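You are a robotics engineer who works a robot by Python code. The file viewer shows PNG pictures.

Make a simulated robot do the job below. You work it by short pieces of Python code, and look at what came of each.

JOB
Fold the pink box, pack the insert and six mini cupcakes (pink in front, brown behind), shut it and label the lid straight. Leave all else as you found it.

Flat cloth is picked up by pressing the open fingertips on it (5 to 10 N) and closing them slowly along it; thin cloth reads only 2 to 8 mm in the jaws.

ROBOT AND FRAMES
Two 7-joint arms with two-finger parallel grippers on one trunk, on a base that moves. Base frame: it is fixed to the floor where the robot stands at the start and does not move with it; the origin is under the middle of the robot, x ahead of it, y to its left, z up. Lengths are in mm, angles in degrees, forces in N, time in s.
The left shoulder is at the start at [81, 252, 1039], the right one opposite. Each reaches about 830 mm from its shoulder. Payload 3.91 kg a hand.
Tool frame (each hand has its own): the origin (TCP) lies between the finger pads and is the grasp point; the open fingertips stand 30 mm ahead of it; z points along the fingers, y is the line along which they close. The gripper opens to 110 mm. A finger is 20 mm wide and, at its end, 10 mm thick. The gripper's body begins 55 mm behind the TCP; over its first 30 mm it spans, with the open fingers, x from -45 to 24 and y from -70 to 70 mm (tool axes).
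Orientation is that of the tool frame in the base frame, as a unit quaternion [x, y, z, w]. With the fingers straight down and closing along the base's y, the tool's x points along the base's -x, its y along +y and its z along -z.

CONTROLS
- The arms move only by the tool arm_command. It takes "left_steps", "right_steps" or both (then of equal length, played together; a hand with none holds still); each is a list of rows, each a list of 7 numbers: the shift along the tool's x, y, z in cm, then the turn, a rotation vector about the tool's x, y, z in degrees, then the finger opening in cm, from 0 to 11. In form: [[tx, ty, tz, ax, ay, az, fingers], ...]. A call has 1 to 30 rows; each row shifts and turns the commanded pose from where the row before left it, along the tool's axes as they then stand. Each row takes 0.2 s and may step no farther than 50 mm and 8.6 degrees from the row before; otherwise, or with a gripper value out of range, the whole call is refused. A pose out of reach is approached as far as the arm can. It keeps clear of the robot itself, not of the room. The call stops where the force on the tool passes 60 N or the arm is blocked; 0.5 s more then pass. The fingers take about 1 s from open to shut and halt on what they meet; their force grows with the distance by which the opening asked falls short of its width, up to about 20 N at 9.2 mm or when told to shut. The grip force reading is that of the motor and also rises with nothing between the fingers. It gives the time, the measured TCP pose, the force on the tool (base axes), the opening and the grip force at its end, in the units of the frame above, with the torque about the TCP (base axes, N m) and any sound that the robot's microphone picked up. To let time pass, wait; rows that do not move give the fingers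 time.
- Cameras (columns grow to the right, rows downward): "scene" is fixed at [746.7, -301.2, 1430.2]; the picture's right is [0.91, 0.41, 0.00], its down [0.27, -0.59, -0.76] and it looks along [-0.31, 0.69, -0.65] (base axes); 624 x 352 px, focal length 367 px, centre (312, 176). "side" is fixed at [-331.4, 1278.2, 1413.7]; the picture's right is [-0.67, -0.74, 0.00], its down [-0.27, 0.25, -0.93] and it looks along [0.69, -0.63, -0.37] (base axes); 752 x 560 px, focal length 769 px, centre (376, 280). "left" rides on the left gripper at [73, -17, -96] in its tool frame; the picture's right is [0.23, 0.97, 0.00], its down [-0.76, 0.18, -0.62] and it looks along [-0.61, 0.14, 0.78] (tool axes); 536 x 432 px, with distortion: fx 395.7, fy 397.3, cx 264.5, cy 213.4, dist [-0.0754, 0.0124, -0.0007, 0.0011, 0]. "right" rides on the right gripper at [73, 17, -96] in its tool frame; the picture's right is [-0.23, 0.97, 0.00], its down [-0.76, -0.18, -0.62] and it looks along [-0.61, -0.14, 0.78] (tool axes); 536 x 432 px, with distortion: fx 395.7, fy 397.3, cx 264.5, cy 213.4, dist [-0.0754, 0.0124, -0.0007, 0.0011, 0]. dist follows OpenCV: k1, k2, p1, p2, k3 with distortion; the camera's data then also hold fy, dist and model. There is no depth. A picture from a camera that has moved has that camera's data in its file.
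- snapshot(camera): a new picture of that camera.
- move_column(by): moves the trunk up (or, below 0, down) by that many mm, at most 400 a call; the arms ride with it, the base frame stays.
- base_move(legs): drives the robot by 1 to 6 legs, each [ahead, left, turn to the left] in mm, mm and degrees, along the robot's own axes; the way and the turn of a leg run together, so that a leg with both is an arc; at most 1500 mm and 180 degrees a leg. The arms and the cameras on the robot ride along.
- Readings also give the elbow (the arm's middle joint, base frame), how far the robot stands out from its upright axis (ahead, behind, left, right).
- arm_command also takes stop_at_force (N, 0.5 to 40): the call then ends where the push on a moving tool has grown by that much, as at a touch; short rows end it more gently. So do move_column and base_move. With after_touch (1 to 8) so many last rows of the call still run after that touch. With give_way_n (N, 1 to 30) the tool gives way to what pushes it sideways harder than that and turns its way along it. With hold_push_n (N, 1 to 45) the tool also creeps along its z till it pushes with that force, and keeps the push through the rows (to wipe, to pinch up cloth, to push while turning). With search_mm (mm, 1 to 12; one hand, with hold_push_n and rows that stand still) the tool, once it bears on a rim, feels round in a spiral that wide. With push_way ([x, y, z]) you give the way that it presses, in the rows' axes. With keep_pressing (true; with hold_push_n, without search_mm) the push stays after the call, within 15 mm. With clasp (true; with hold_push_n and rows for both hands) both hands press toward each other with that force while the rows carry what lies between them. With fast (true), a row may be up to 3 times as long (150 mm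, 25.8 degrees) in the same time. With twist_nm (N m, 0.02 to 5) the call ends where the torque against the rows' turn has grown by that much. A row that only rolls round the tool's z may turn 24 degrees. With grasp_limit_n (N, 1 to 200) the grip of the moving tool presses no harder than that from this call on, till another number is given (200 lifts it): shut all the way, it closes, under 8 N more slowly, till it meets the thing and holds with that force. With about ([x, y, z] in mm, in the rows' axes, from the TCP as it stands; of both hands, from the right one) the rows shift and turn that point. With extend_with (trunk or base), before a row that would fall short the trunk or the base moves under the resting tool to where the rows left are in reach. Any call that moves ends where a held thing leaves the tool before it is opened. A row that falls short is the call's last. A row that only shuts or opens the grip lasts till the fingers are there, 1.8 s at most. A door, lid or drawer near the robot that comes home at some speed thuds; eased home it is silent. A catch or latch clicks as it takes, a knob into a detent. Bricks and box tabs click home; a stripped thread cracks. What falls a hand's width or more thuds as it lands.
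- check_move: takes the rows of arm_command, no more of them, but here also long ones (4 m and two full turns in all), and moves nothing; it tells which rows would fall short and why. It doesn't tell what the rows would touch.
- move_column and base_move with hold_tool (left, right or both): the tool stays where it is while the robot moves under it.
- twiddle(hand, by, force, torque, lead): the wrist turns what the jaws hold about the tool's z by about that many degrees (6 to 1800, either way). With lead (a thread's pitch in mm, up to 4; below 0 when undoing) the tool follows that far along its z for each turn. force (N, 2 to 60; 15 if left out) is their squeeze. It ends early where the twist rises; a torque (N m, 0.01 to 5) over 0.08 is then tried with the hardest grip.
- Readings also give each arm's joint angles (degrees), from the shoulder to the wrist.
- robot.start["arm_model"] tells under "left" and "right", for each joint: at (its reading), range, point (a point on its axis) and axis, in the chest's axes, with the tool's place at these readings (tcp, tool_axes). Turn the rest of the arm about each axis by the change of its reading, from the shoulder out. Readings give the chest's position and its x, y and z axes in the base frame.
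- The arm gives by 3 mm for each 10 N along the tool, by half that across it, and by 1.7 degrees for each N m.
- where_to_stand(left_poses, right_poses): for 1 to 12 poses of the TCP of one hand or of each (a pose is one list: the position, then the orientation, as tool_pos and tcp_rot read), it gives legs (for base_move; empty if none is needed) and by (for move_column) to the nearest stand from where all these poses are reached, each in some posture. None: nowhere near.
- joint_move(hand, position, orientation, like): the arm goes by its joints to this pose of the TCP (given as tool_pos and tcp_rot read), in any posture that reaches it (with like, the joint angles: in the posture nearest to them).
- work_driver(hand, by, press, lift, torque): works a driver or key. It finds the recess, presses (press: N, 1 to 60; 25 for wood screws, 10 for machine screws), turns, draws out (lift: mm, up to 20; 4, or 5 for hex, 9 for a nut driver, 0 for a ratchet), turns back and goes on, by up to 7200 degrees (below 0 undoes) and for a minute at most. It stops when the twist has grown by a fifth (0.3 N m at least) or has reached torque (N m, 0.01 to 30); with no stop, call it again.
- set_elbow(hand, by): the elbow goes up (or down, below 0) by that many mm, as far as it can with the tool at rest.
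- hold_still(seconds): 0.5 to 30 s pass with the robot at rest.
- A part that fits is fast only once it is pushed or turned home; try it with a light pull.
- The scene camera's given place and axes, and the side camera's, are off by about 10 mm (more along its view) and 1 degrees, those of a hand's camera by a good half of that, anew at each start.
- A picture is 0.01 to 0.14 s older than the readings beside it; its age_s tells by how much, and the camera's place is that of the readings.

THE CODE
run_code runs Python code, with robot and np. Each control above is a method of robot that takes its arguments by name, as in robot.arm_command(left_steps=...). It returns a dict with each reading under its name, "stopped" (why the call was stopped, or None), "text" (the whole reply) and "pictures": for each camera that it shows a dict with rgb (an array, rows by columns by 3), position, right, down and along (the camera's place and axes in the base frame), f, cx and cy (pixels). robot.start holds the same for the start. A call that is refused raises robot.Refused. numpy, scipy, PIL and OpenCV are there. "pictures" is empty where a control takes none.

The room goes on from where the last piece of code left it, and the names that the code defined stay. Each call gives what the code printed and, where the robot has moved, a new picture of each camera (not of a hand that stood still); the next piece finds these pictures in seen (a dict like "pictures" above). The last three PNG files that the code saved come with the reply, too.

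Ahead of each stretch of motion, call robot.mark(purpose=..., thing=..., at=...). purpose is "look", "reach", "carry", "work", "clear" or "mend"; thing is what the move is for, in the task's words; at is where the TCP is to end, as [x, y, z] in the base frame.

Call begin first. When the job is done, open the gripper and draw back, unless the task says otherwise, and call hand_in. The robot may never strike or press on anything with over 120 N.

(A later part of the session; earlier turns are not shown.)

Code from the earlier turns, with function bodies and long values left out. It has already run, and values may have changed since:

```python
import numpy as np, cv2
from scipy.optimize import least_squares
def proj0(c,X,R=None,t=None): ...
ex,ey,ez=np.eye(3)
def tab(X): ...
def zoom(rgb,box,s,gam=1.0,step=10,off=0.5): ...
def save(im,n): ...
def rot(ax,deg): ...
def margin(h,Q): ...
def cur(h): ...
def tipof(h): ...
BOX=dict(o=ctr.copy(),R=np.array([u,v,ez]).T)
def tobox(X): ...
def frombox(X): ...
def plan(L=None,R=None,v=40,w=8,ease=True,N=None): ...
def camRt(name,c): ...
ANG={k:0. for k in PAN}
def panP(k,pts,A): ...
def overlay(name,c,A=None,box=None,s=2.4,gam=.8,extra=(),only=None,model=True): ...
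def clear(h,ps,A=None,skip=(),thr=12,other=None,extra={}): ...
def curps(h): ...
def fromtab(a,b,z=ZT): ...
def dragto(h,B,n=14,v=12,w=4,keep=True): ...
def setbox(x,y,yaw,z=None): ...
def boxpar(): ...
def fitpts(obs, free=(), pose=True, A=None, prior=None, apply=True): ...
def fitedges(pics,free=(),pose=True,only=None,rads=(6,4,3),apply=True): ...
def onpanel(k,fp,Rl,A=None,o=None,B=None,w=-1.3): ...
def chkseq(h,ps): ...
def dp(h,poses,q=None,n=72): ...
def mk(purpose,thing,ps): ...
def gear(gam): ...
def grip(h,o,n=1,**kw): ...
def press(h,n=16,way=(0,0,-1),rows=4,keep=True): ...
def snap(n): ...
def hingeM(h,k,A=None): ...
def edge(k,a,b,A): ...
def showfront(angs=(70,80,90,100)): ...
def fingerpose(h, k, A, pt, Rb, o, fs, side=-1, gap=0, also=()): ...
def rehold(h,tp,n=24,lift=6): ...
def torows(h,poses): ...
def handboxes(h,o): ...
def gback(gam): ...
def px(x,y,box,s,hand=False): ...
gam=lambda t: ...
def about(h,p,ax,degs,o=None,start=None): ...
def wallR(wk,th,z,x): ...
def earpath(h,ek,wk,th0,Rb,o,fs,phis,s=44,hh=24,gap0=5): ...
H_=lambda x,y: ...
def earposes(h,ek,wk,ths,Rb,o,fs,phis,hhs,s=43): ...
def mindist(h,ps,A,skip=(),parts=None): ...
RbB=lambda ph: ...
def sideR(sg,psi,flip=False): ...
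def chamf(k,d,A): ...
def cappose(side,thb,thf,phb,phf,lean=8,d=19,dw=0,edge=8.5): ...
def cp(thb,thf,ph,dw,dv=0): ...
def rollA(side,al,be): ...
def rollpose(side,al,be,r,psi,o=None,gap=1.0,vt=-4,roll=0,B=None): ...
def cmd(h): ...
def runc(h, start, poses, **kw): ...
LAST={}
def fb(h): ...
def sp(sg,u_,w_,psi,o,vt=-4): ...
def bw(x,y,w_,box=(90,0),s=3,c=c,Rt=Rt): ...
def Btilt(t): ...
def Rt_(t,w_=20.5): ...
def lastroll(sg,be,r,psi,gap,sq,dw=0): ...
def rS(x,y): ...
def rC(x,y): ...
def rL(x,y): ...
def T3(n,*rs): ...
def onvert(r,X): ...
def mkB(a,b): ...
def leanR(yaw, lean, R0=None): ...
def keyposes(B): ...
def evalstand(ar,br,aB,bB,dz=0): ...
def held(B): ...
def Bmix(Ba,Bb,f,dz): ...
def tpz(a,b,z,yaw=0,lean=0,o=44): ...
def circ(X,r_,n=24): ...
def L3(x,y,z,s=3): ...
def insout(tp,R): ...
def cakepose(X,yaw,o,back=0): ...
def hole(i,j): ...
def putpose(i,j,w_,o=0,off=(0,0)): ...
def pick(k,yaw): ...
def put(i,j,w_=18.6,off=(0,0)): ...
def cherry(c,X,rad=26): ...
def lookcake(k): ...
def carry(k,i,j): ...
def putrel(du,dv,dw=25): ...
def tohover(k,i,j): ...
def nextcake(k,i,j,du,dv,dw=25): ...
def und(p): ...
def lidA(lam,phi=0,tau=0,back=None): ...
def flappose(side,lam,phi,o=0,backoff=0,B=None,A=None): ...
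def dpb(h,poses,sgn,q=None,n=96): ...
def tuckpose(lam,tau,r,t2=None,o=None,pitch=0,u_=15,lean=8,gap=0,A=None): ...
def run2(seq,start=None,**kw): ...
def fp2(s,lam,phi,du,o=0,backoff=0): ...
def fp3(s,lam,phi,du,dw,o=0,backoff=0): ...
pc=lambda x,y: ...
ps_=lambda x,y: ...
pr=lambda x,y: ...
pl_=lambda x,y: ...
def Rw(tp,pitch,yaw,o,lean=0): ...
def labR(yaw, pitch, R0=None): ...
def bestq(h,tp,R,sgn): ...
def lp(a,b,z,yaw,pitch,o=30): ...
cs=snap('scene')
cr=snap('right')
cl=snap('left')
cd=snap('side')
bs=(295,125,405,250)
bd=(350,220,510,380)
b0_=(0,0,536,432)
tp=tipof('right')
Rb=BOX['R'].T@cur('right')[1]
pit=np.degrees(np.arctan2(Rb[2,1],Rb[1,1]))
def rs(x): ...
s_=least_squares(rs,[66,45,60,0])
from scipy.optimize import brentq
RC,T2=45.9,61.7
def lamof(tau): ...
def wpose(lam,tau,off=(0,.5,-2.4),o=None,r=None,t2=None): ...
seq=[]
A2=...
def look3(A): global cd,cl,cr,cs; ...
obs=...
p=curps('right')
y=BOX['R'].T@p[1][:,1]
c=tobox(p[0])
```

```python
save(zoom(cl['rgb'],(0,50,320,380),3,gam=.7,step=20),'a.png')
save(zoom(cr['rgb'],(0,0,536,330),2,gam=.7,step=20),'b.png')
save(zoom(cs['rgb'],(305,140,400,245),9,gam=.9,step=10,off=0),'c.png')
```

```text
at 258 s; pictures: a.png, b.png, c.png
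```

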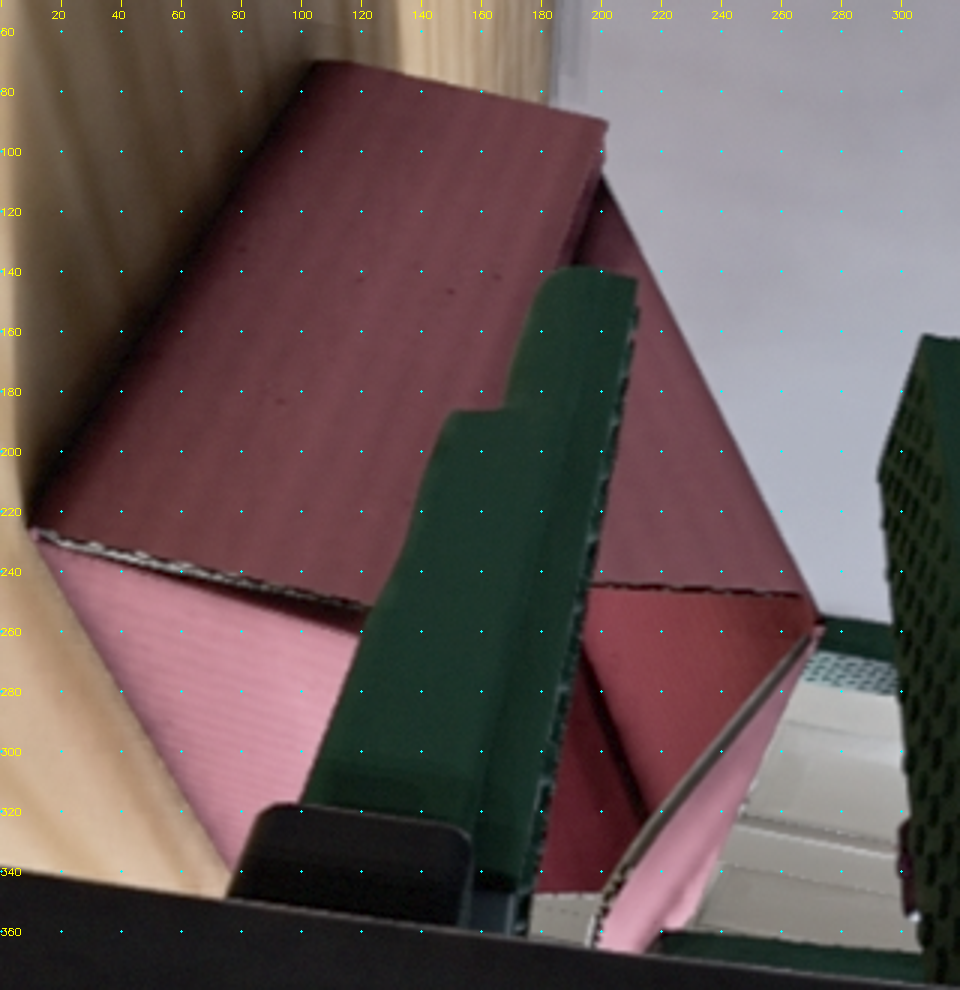

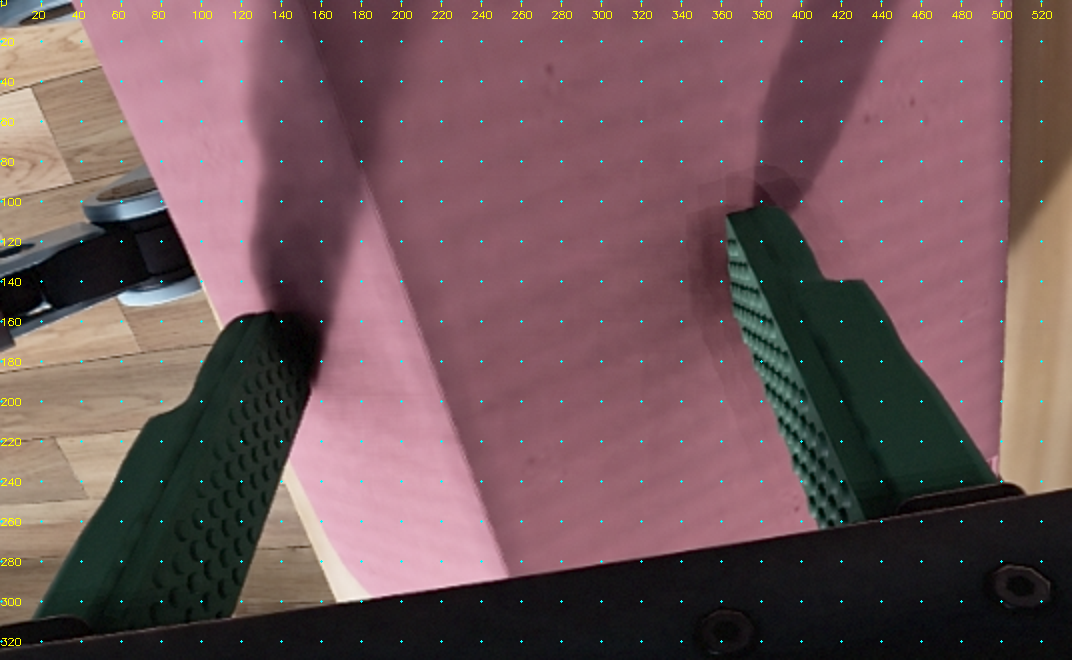

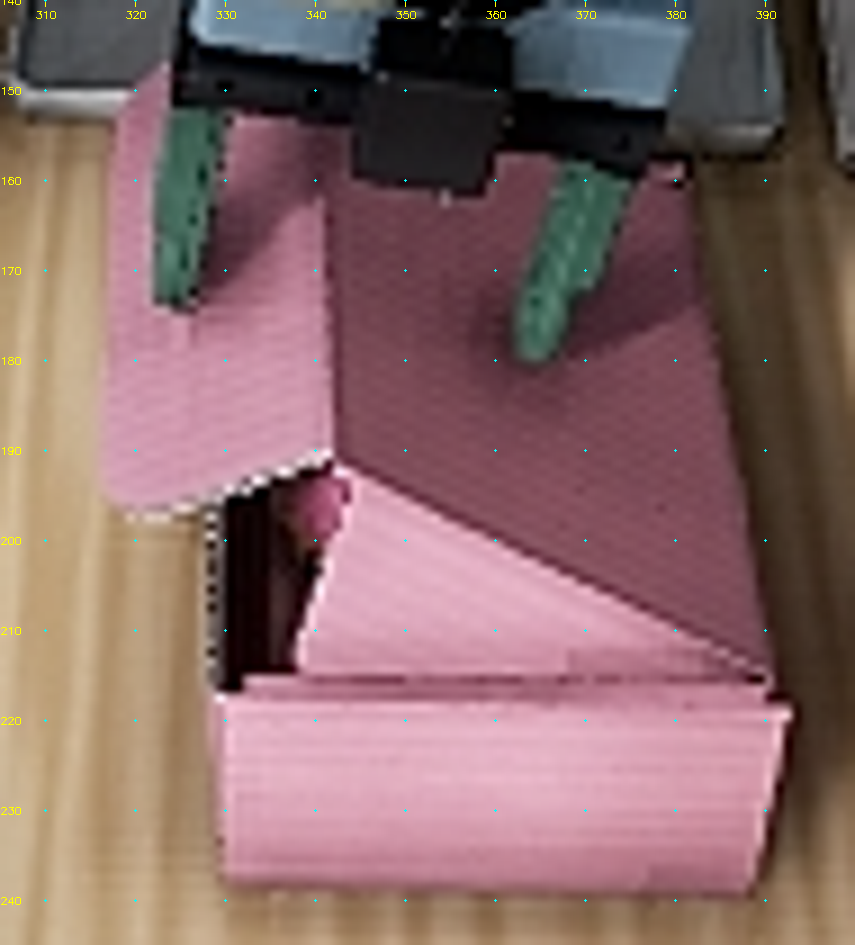

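```python
def fitpl(pts,lines,free=(),pose=True,apply=True,wt={'scene':1,'side':1,'left':.6,'right':.4}):
    A=dict(ANG); b0=boxpar()
    def un(p):
        B=dict(A); B.update({k:p[3+i] for i,k in enumerate(free)}); return B
    def W(p,k,fp): return np.array([p[0],p[1],BOX['o'][2]])+panP(k,fp,un(p))@rot(ez,p[2]).T
    def rs(p):
        r=[(proj0(c,W(p,k,[fp]),*camRt(n,c))[0]-uv)*wt[n] for n,c,k,fp,uv in pts]
        for n,c,k,(f0,f1),uvs in lines:
            X_=W(p,k,np.linspace(f0,f1,60)); U=proj0(c,X_,*camRt(n,c))
            for uv in uvs:
                j=min(np.linalg.norm(U-uv,axis=1).argmin(),58); t=U[j+1]-U[j]; t/=np.linalg.norm(t); d=np.array(uv)-U[j]; r.append([(t[0]*d[1]-t[1]*d[0])*wt[n]])
        return np.r_[np.concatenate(r),(p[:3]-b0)*(.01 if pose else 30),(p[3:]-[A[k] for k in free])*.005]
    s_=least_squares(rs,np.r_[b0,[A[k] for k in free]],loss='soft_l1'); p=s_.x
    print('box',p[:3],'tab',tab(np.r_[p[:2],0])[:2],'yaw/table %.1f'%(p[2]+90-18.8),{k:round(float(p[3+i]),1) for i,k in enumerate(free)},'res',s_.fun[:-3-len(free)].round(1))
    if apply: setbox(*p[:3]); ANG.update(un(p))
    B=un(p); print('ridge',panP('lid',[(0,263)],B)[0],'edge',panP('tuck',[(0,326)],B)[0],'wall',panP('front',[(50,-134)],B)[0],'lam',B['back']+B['lid']-90)
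pts=[('left',cl,'outL',(-177,68,-1.2),(202,90)),('left',cl,'outL',(-107.5,68,-1.2),(104,69)),('left',cl,'outL',(-107.5,-68,-1.2),(10,225)),('left',cl,'lid',(-97,263,0),(273,258)),
('scene',cs,'lid',(97,263,0),(342,191)),('scene',cs,'lid',(97,134.5,0),(391,215.5)),('scene',cs,'outR',(177,68,-1.2),(393,218.5)),('scene',cs,'outR',(107.5,68,-1.2),(388.5,239)),('scene',cs,'outR',(107.5,-68,-1.2),(329.5,238)),('scene',cs,'outR',(177,-68,-1.2),(329.5,217.5))]
lines=[('left',cl,'tuck',((-93.5,263,0),(-93.5,311,0)),[(240,291),(215,325)]),('left',cl,'lid',((-97,134.5,-1.2),(-97,263,-1.2)),[(202,109),(250,207)]),('left',cl,'front',((-104,-66.5,0),(-104,-134,0)),[(60,243),(118,261)]),
('right',cr,'tuck',((-93,326,-1.2),(93,326,-1.2)),[(46,20),(80,100),(110,165),(145,235)]),('right',cr,'lid',((-97,263,-1.2),(97,263,-1.2)),[(177,80),(224,200),(253,285)]),('right',cr,'lid',((-97,134,-1.2),(97,134,-1.2)),[(505,20),(503,120),(500,220)]),
('scene',cs,'front',((-104,-134,0),(104,-134,0)),[(328.7,198),(328.7,212)]),('scene',cs,'tuck',((-79,326,0),(79,326,0)),[(317,165),(316,185)])]
ANG.update({'tuck':60,'back':90,'lid':59})
fitpl(pts,lines,free=('lid','tuck','back','front'))
save(overlay('scene',cs,ANG,box=(300,130,410,255),s=6),'a.png')
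save(overlay('left',cl,ANG,box=(0,40,340,380),s=2.4),'b.png')
save(overlay('side',cd,ANG,box=bd,s=5),'c.png')
p=curps('right'); y=BOX['R'].T@p[1][:,1]; c=tobox(p[0]); print(c,'front',c-y*p[2]/2,'rear',c+y*p[2]/2,clear('right',p,ANG,thr=12))
```

```text
box [568.9 343.1 -68. ] tab [183.9 355.8] yaw/table 3.2 {'lid': 55.0, 'tuck': 60.6, 'back': 93.4, 'front': 85.1} res [ 1.1  0.1  1.6 -0.9 -1.5  0.2 -0.   0.3 -1.1  0.7 -1.9 -0.2 -0.6  0.2 -0.2  0.5 -0.1 -0.   0.7 -0.3  2.8  0.7 -0.6 -0.3  0.1  0.3 -0.4  0.7  1.   0.6  1.2
 -0.6 -0.   0.8  0.5 -0.1 -0.4 -0.5 -0.5 -0.4]
ridge [  0.  -47.1 135.2] edge [   0.  -102.2  104.6] wall [ 50.  -72.3  67.3] lam 58.42854018625337
[ 13.7 -38.2 115. ] front [ 12.4 -79.3 120.3] rear [ 15.1   3.  109.8] ['tip+/lid 2', 'tip-/tuck 1']
at 258 s; pictures: a.png, b.png, c.png
```

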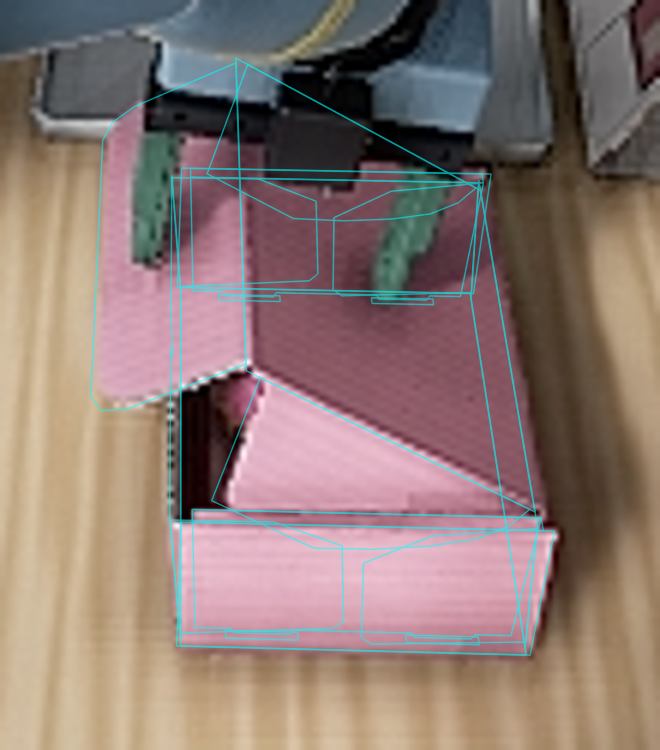

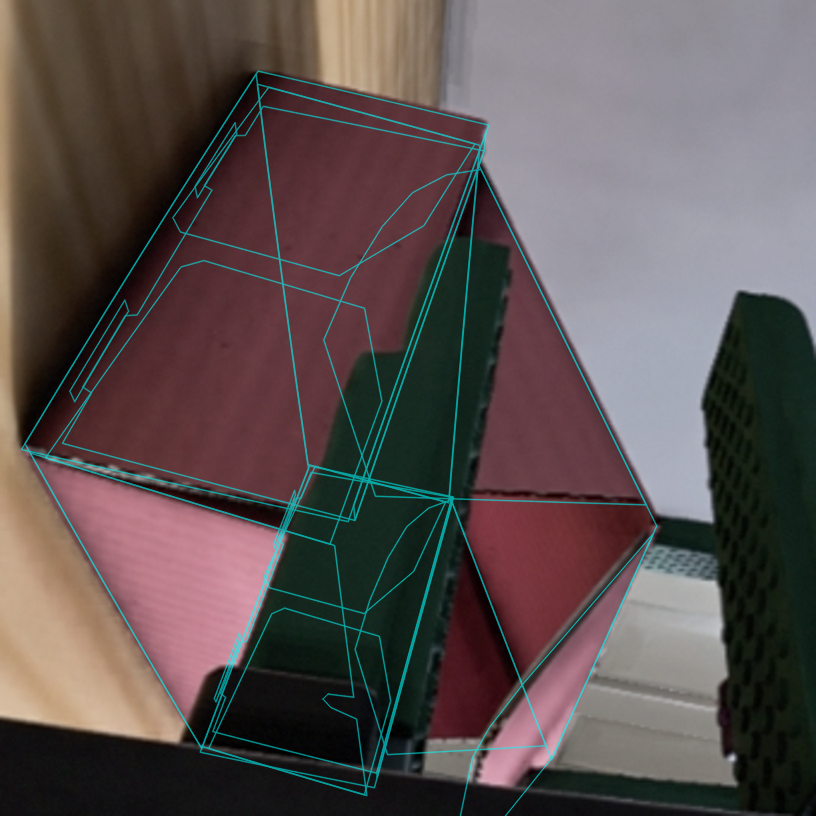

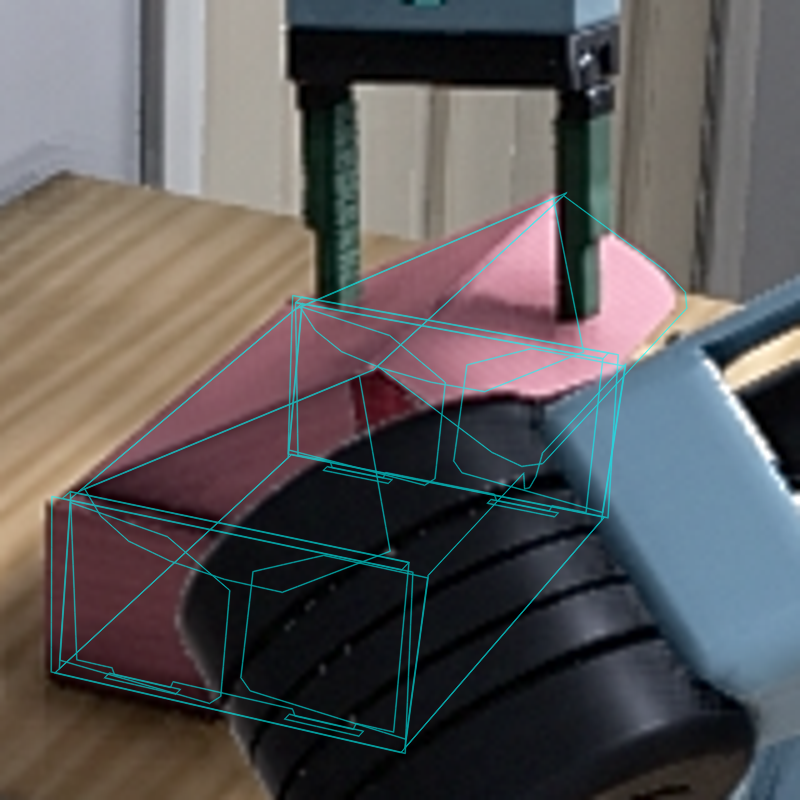

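```python
def lb(tp,yaw,pitch,o=0): return (frombox(tp),labR(yaw,pitch,BOX['R']),o)
print('L now',tobox(tipof('left')))
Rnow=curps('right')
for y1,y2,y3 in [(-10,-4,0),(-6,2,0),(-12,-10,-8)]:
    W_=[lb((-140,-103,108),y1,2,20),lb((-80,-116,106),y2,4,8),lb((-15,-115,105),y3,10,0),lb((10,-109,105),y3,13,0)]
    pl=plan(L=W_,v=35,w=8); ps=pl['left']+[lb((12,-80,92),y3,14),lb((12,-63,83),y3,15)]
    Q=dpb('left',ps,-1); print(y1,y2,y3,chkseq('left',ps))
    for p,q in zip(ps,Q): print('  ',tobox(p[0]),q.round().astype(int).tolist(),'m%d'%margin('left',q),clear('left',p,ANG,thr=10,other=Rnow))
```

```text
L now [-188.9  -70.5  111.8]
-10 -4 0 every row is in reach
   [-177.6  -80.4  110.7] [86, 48, -119, 135, -49, -89, 17] m8 []
   [-152.7  -97.1  108.7] [76, 43, -111, 134, -52, -94, 10] m9 []
   [-124.9 -108.   107.3] [69, 36, -104, 132, -53, -97, 3] m11 []
   [ -95.6 -113.8  106.4] [60, 29, -95, 129, -56, -97, -5] m14 []
   [ -65.8 -117.4  105.7] [52, 22, -88, 125, -57, -96, -12] m18 []
   [ -35.4 -117.   105.1] [47, 14, -82, 121, -58, -94, -19] m20 []
   [  -5.  -113.2  105. ] [42, 6, -76, 117, -59, -92, -24] m23 ['tip+/other 24']
   [  10. -109.  105.] [40, 2, -73, 115, -59, -90, -27] m25 ['tip+/tuck 6', 'tip+/other 18']
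   [ 12. -80.  92.] [43, 3, -71, 111, -55, -87, -24] m25 ['tip+/tuck -1', 'fin+/other 14']
   [ 12. -63.  83.] [45, 3, -70, 108, -52, -86, -23] m25 ['tip-/front 8', 'fin+/tuck -3', 'fin+/other 14']
-6 2 0 every row is in reach
   [-177.9  -80.2  110.7] [81, 49, -113, 135, -50, -88, 14] m9 []
   [-153.7  -96.5  108.8] [71, 42, -106, 134, -52, -94, 6] m10 []
   [-126.6 -107.5  107.4] [60, 34, -96, 131, -56, -97, -3] m13 []
   [ -97.7 -113.4  106.4] [52, 26, -88, 127, -60, -97, -10] m17 []
   [ -67.7 -117.3  105.7] [46, 18, -82, 123, -63, -95, -17] m20 []
   [ -36.3 -117.1  105.2] [41, 11, -76, 120, -63, -90, -22] m23 []
   [  -5.1 -113.2  105. ] [39, 5, -74, 117, -61, -89, -26] m26 ['tip+/other 24']
   [  10. -109.  105.] [40, 2, -73, 115, -59, -90, -27] m25 ['tip+/tuck 6', 'tip+/other 18']
   [ 12. -80.  92.] [43, 3, -71, 111, -55, -87, -24] m25 ['tip+/tuck -1', 'fin+/other 14']
   [ 12. -63.  83.] [45, 3, -70, 108, -52, -86, -23] m25 ['tip-/front 8', 'fin+/tuck -3', 'fin+/other 14']
-12 -10 -8 every row is in reach
   [-177.6  -80.4  110.7] [86, 48, -119, 135, -49, -88, 17] m8 []
   [-152.8  -97.   108.7] [81, 42, -116, 134, -51, -94, 13] m9 []
   [-124.9 -108.   107.3] [73, 37, -109, 133, -52, -96, 6] m11 []
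   [ -95.2 -113.8  106.4] [68, 31, -103, 131, -52, -97, 0] m13 []
   [ -65.1 -117.4  105.7] [64, 26, -98, 128, -51, -97, -5] m15 []
   [ -34.9 -117.   105.1] [57, 20, -91, 125, -51, -95, -11] m18 []
   [  -4.8 -113.1  105. ] [52, 13, -84, 122, -50, -92, -17] m22 ['tip+/tuck 9', 'tip+/other 25']
   [  10. -109.  105.] [50, 10, -81, 120, -49, -91, -20] m24 ['tip+/tuck 5', 'tip+/other 19']
   [ 12. -80.  92.] [52, 10, -79, 116, -45, -87, -18] m27 ['tip+/tuck -1', 'tip+/other 15']
   [ 12. -63.  83.] [54, 11, -78, 113, -42, -85, -16] m29 ['tip-/front 8', 'fin+/tuck -3', 'fin+/other 15']
at 258 s; pictures: scene, side
```

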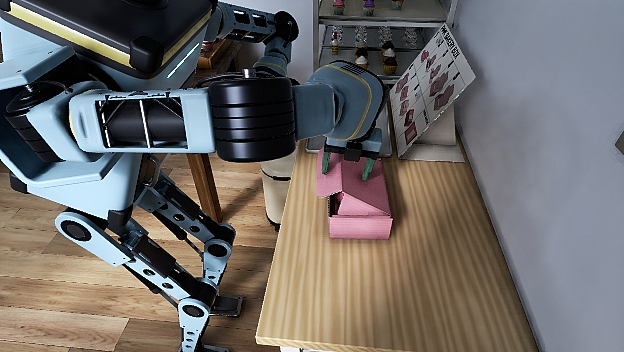

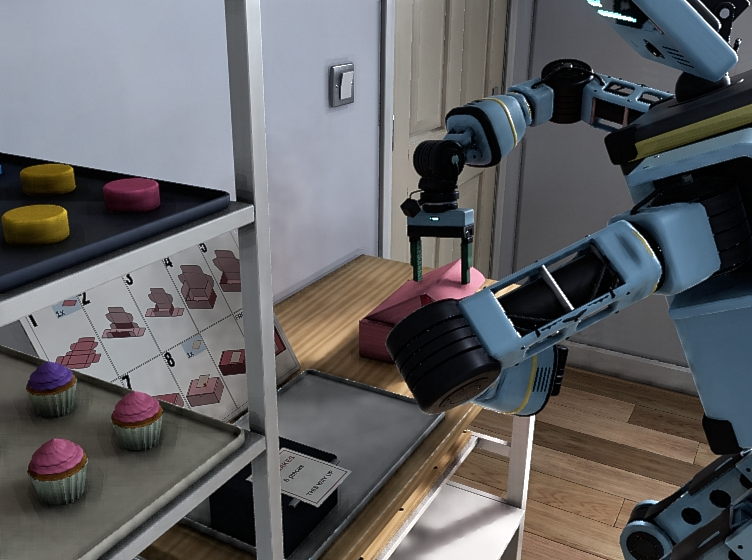

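```python
W_=[lb((-140,-104,108),-10,2,20),lb((-80,-118,106),-4,4,8),lb((-15,-117,105),0,11,1),lb((10,-110,105),0,15,1)]
pl=plan(L=W_,v=35,w=8)
mk('reach','edge of the tuck flap',W_[-1])
r=run2(pl,start={'left':LAST['left']}); fb('right')
cs=snap('scene'); cl=snap('left'); cr=snap('right')
save(overlay('scene',cs,ANG,box=(280,130,410,255),s=6),'a.png')
save(overlay('left',cl,ANG,s=1.8),'b.png')
save(overlay('right',cr,ANG,s=1.8),'c.png')
```

```text
t 259.8 stopped: None
  left tip [469.2 293.5 885.8] box [   8.5 -111.   103.5] F [-0.2, -0.1, -0.3] M [0.03, -0.03, 0.01] w 0.2 16.5 q [51, 5, -81, 115, -50, -100, -21]
  right tip [539.  316.1 896.9] box [ 13.8 -37.8 114.6] F [-2.2, -0.9, 2.0] M [-0.02, 0.13, 0.0] w 83.3 1.6 q [129, 16, -115, 87, -65, 66, -29]
  > left joints allow a turn about the tool's z of: [170.0, -150.0]
   left Fbox [ 0.  -0.2 -0.3] Mv 0.02 psi 0.4
   right Fbox [ 0.  -2.4  2. ] Mv 0.03 psi 8.2
at 260 s; pictures: scene, left, side, a.png, b.png, c.png
```

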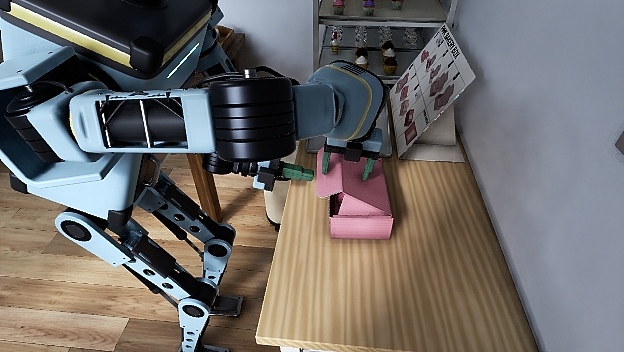

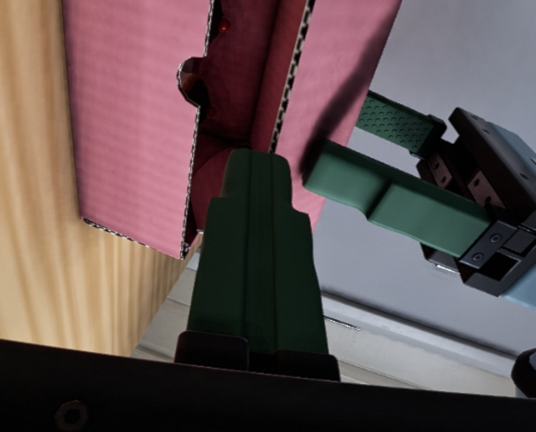

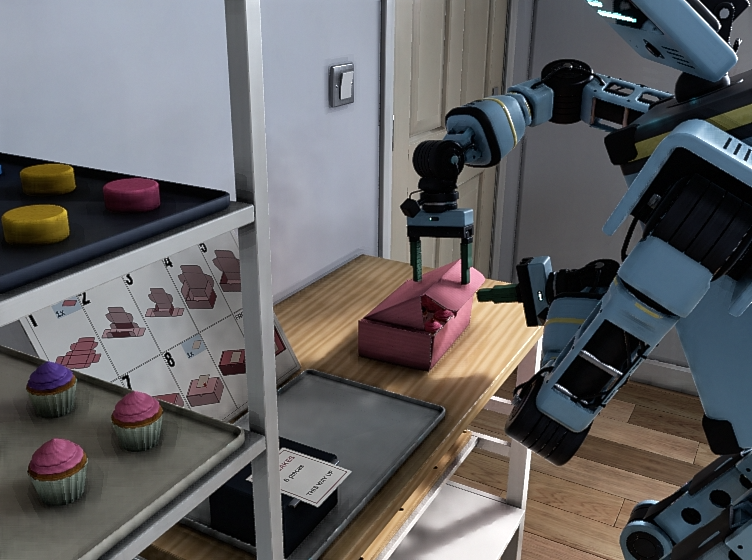

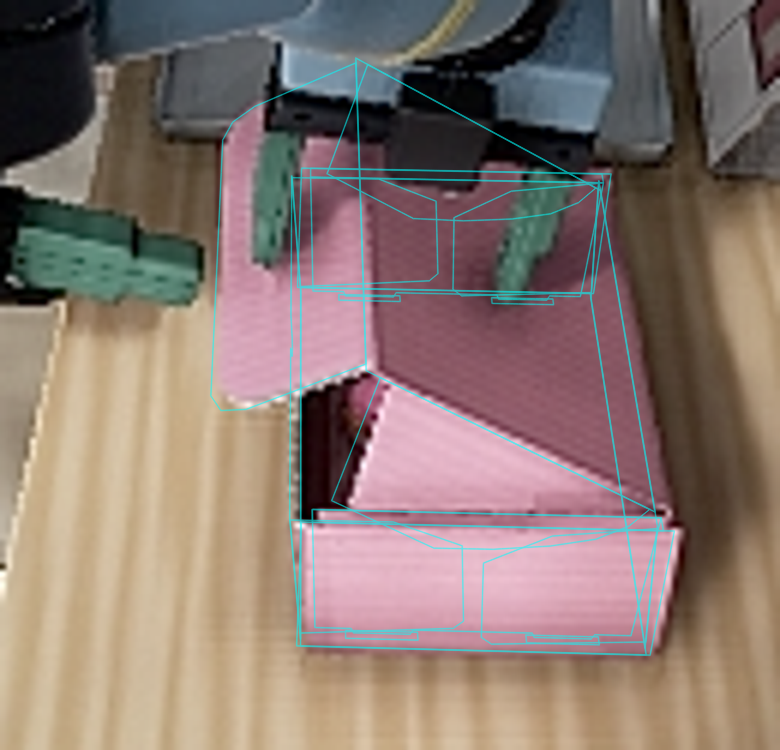

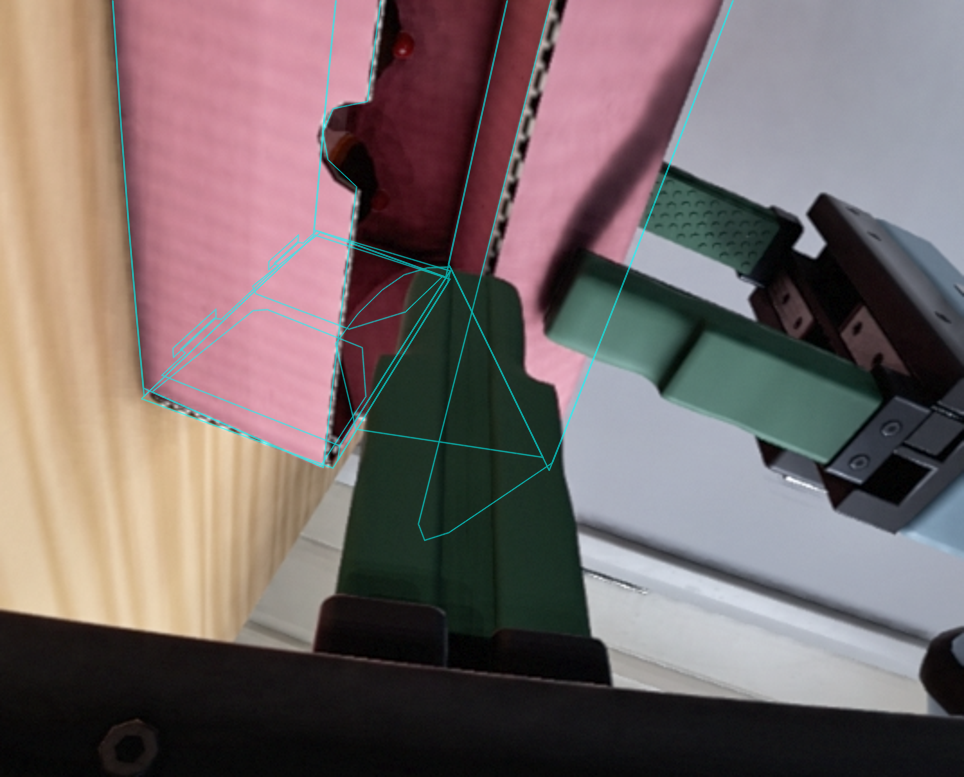

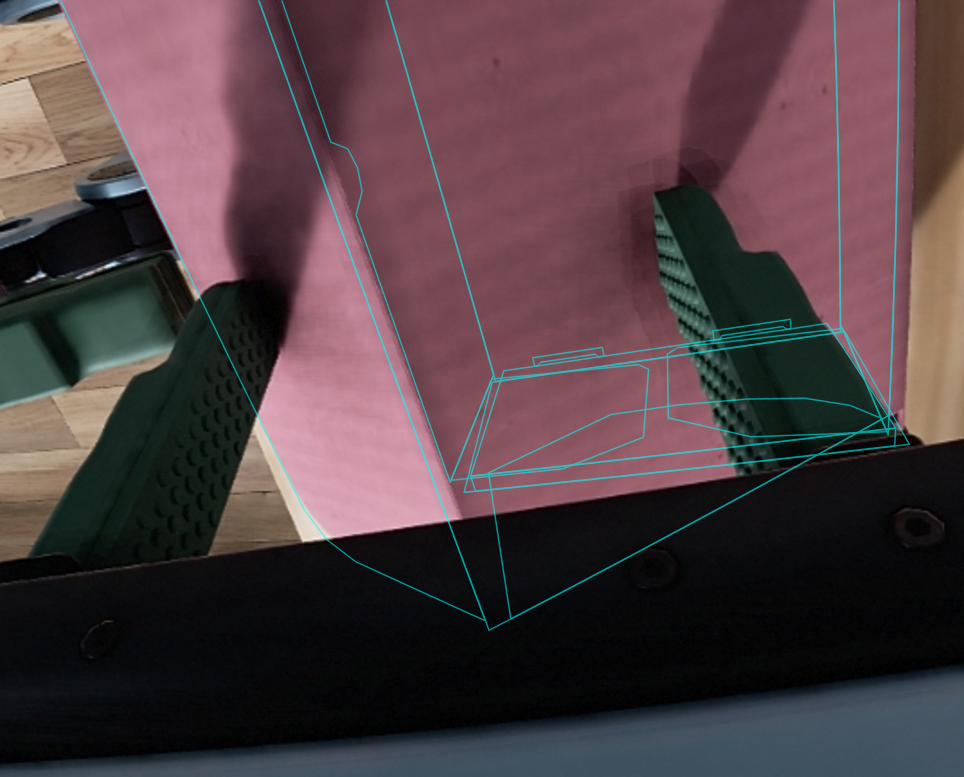

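```python
seq=[lb((11,v,w),0,p,1) for v,w,p in [(-105,106.3,15),(-101,106,15),(-97,103.5,15.5),(-93,100.5,16),(-89,97.5,16.5),(-85,94.5,17),(-81,92,17)]]
mk('work','tuck flap of the lid',seq[-1])
r=run2({'left':seq},start={'left':LAST['left']},still=1); fb('right')
def look4(A=None):
    global cs,cr,cl,cd
    cs=snap('scene'); cl=snap('left'); cr=snap('right'); cd=snap('side')
    save(overlay('scene',cs,A,box=(290,135,410,250),s=7),'a.png')
    save(overlay('left',cl,A,s=1.8),'b.png')
    save(overlay('right',cr,A,s=1.5),'c.png')
ANG.update({'back':91.5,'lid':56,'tuck':86})
look4(ANG)
```

```text
t 261.6 stopped: None
  left tip [496.1 301.9 871.1] box [ 10.9 -83.   88.8] F [-5.4, -2.7, -0.6] M [0.02, 0.05, -0.05] w 0.2 16.0 q [52, 5, -78, 112, -45, -96, -20]
  right tip [542.2 316.7 896.9] box [ 14.4 -34.7 114.6] F [4.0, 1.2, 3.4] M [0.1, -0.28, 0.08] w 83.8 2.0 q [129, 16, -115, 88, -65, 66, -29]
  > left joints allow a turn about the tool's z of: [190.0, -130.0]
   left Fbox [ 0.5 -6.  -0.6] Mv 0.04 psi 0.0
   right Fbox [0.4 4.2 3.4] Mv -0.01 psi 8.3
at 262 s; pictures: scene, left, side, a.png, b.png, c.png
```

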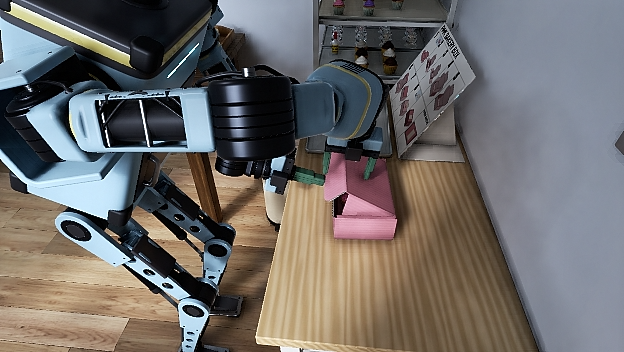

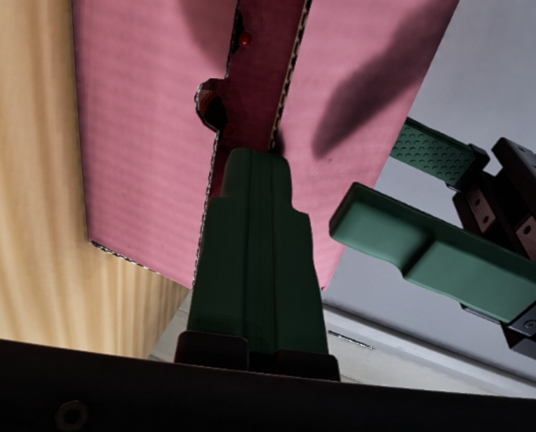

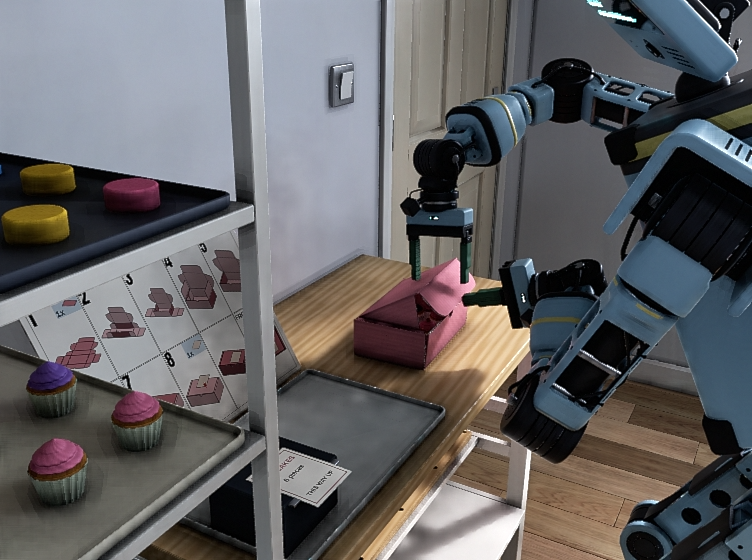

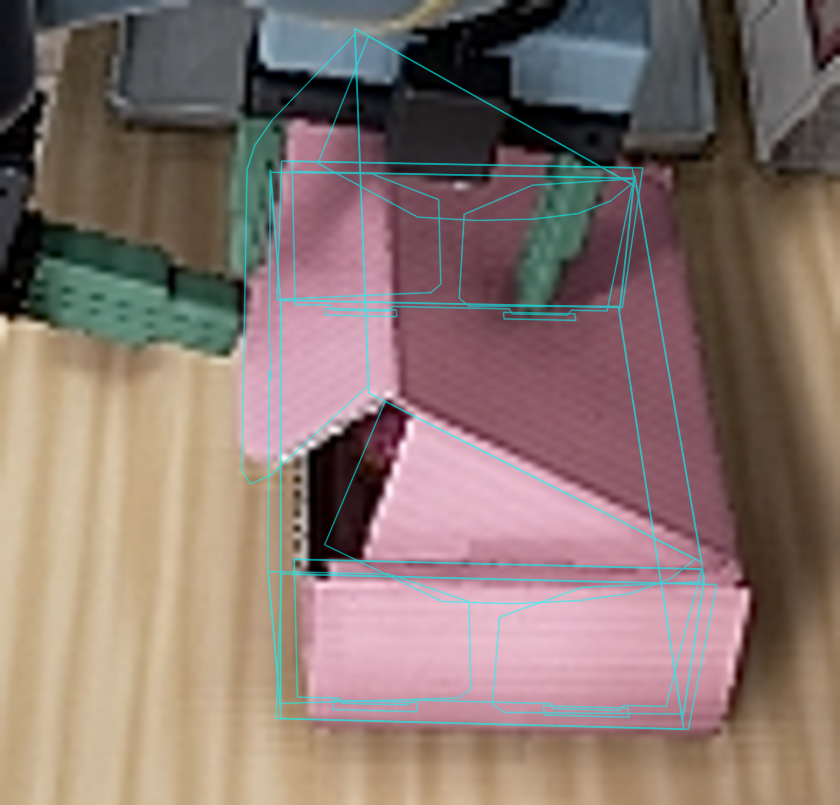

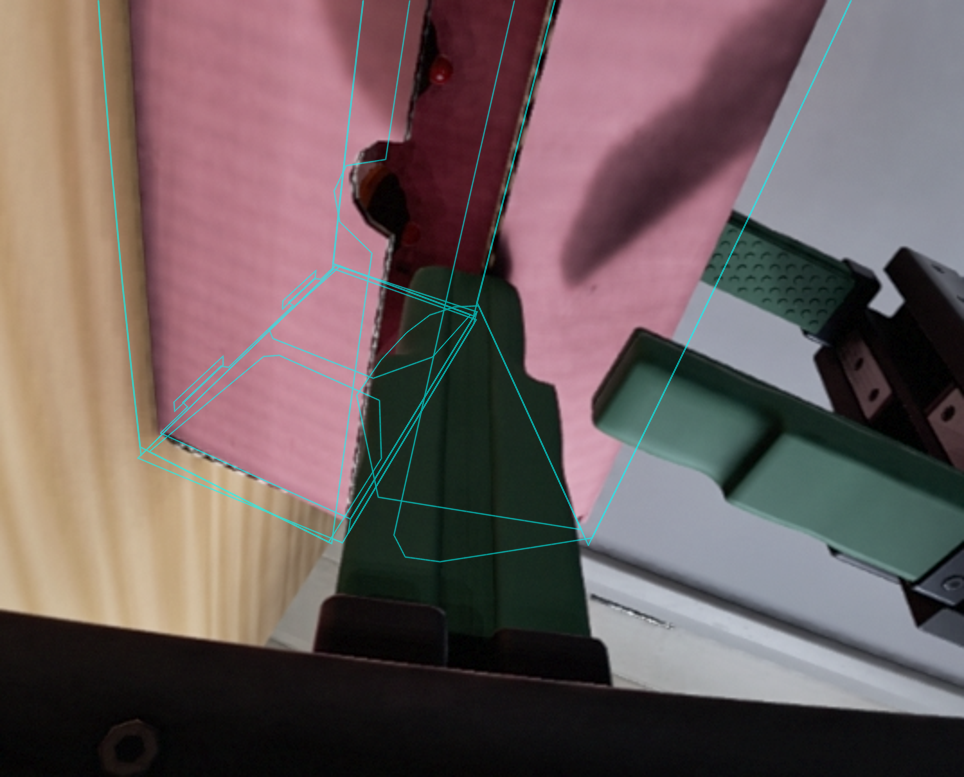

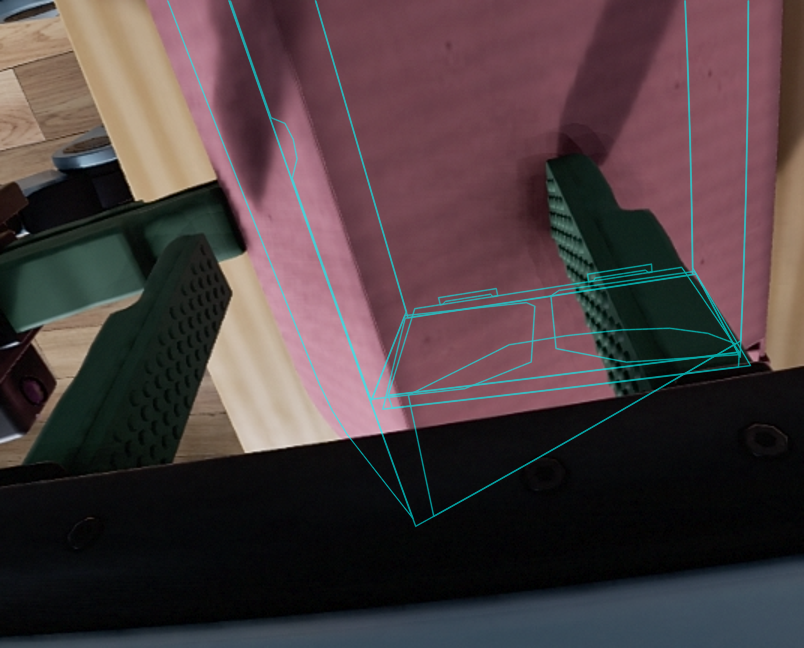

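```python
def PL(x,y,s=1.8): return px(x,y,b0_,s,True)
def PR(x,y,s=1.5): return px(x,y,b0_,s,True)
def PS(x,y,s=7): return px(x,y,(290,135,410,250),s)
E_tuck=((-93,326,-1.2),(93,326,-1.2)); E_ridge=((-97,263,-1.2),(97,263,-1.2)); E_hinge=((-97,134,-1.2),(97,134,-1.2)); E_wall=((-104,-134,0),(104,-134,0)); E_bot=((-104,-66.5,-1.2),(104,-66.5,-1.2))
setbox(*(boxpar()+np.r_[(BOX['R']@[0,10,0])[:2],0])); ANG.update({'back':90.5,'lid':58,'tuck':78})
pts=[('left',cl,'front',(104,-66.5,-1.2),PL(160,433)),('scene',cs,'lid',(97,263,0),PS(395,395)),('scene',cs,'lid',(97,134.5,0),PS(738,570)),('scene',cs,'outR',(177,68,-1.2),PS(752,592)),('scene',cs,'outR',(107.5,68,-1.2),PS(720,730)),('scene',cs,'outR',(107.5,-68,-1.2),PS(308,718)),('scene',cs,'outR',(177,-68,-1.2),PS(312,580))]
lines=[('left',cl,'front',E_wall,[PL(428,20),PL(408,138),PL(390,240),PL(365,400)]),('left',cl,'front',E_bot,[PL(132,20),PL(146,300)]),('left',cl,'tuck',E_tuck,[PL(558,10),PL(522,150),PL(498,255)]),('left',cl,'lid',E_ridge,[PL(825,5),PL(735,210),PL(675,330),PL(590,510)]),
('right',cr,'tuck',E_tuck,[PR(152,5),PR(215,180),PR(310,395)]),('right',cr,'lid',E_ridge,[PR(320,190),PR(405,420)]),('right',cr,'lid',E_hinge,[PR(781,20),PR(775,200),PR(768,330)]),('scene',cs,'front',E_wall,[PS(297,480),PS(298,560)])]
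fitpl(pts,lines,free=('lid','tuck','back','front'))
save(overlay('scene',cs,ANG,box=(290,135,410,250),s=6),'a.png')
save(overlay('side',cd,ANG,box=(345,240,510,380),s=6),'c.png')
def showtips():
    p=curps('right'); y=BOX['R'].T@p[1][:,1]; c=tobox(p[0]); print('R',c,'front',c-y*p[2]/2,'rear',c+y*p[2]/2,'cmd',tobox(LAST['right'][0]),'L',tobox(tipof('left')),'cmd',tobox(LAST['left'][0]))
showtips()
```

```text
box [579.7 345.7 -68.5] tab [195.  354.8] yaw/table 2.7 {'lid': 55.5, 'tuck': 72.4, 'back': 93.5, 'front': 85.0} res [-0.8 -0.6 -0.9  1.1 -1.6 -0.4 -0.2 -0.  -0.   1.1 -0.3  0.8  0.2 -0.2 -0.2 -0.2  0.2 -0.1 -0.1  0.5 -0.2 -0.5 -1.7  1.3  0.2  1.4  1.3 -2.2 -0.5 -2.1  3.9
  0.6  1.9  1.   0.3  0.4  0.2]
ridge [  0.  -47.7 134.2] edge [  0.  -95.   92.6] wall [ 50.  -72.4  67.2] lam 58.92377641617284
R [ 13.2 -45.6 114.6] front [ 12.2 -86.8 119.3] rear [ 14.1  -4.4 109.8] cmd [ 13.1 -48.  112.8] L [ 10.1 -93.9  88.8] cmd [ 10.2 -91.9  92. ]
at 262 s; pictures: a.png, c.png
```

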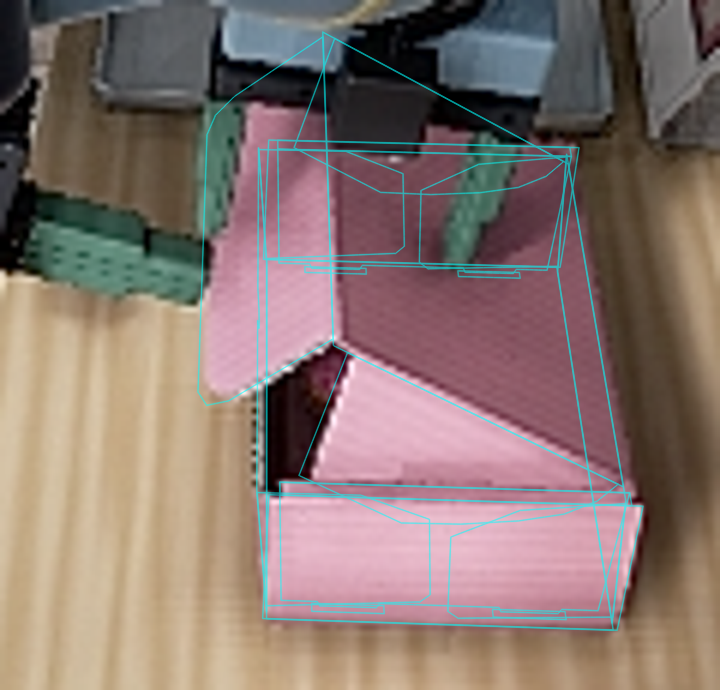

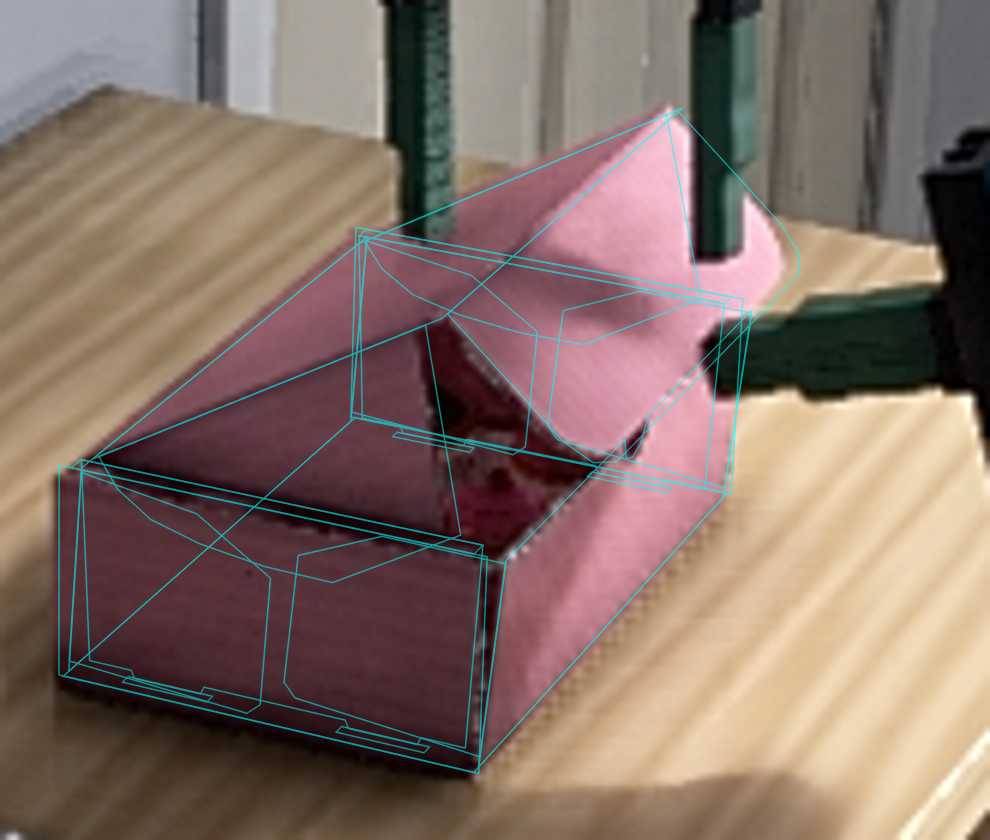

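```python
ed=[(-90,90.3,17.5),(-86,89.1,18),(-82,87.8,19),(-78,86.6,20),(-74,85.8,21),(-70,85.1,22),(-66.5,84.8,23),(-63.5,84.8,24)]
seqL=[lb((10.5,v+1.5,w),0,p,1) for v,w,p in ed]
R0=LAST['right']
seqR=[(R0[0]+BOX['R']@np.array([0,2.2,4.6])*(i+1)/len(ed),R0[1],R0[2]) for i in range(len(ed))]
mk('work','tuck flap of the lid',seqL[-1])
r=run2({'left':seqL,'right':seqR},start=dict(LAST),still=1)
ANG.update({'back':92.5,'lid':52,'tuck':104})
look4(ANG); showtips()
```

```text
t 263.8 stopped: None
  left tip [524.9 313.1 863.4] box [ 10.2 -63.   81.1] F [-4.3, -1.9, -1.1] M [-0.03, 0.07, -0.01] w 0.2 15.8 q [53, 4, -71, 110, -35, -94, -24]
  right tip [542.6 318.  901.9] box [ 12.1 -44.7 119.6] F [4.2, 1.4, 4.6] M [0.05, -0.3, -0.01] w 83.8 2.2 q [129, 16, -115, 87, -65, 66, -29]
  > left joints allow a turn about the tool's z of: [220.0, -100.0]
  > right joints allow a turn about the tool's z of: [220.0, -140.0]
   left Fbox [ 0.2 -4.7 -1.1] Mv -0.00 psi 0.3
   right Fbox [0.2 4.4 4.6] Mv -0.06 psi 8.1
R [ 12.1 -44.7 119.6] front [ 11.1 -85.9 124.2] rear [ 13.2  -3.5 115. ] cmd [ 13.1 -45.8 117.4] L [ 10.2 -63.   81.1] cmd [ 10.5 -62.   84.8]
at 264 s; pictures: scene, right, left, side, a.png, b.png, c.png
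```

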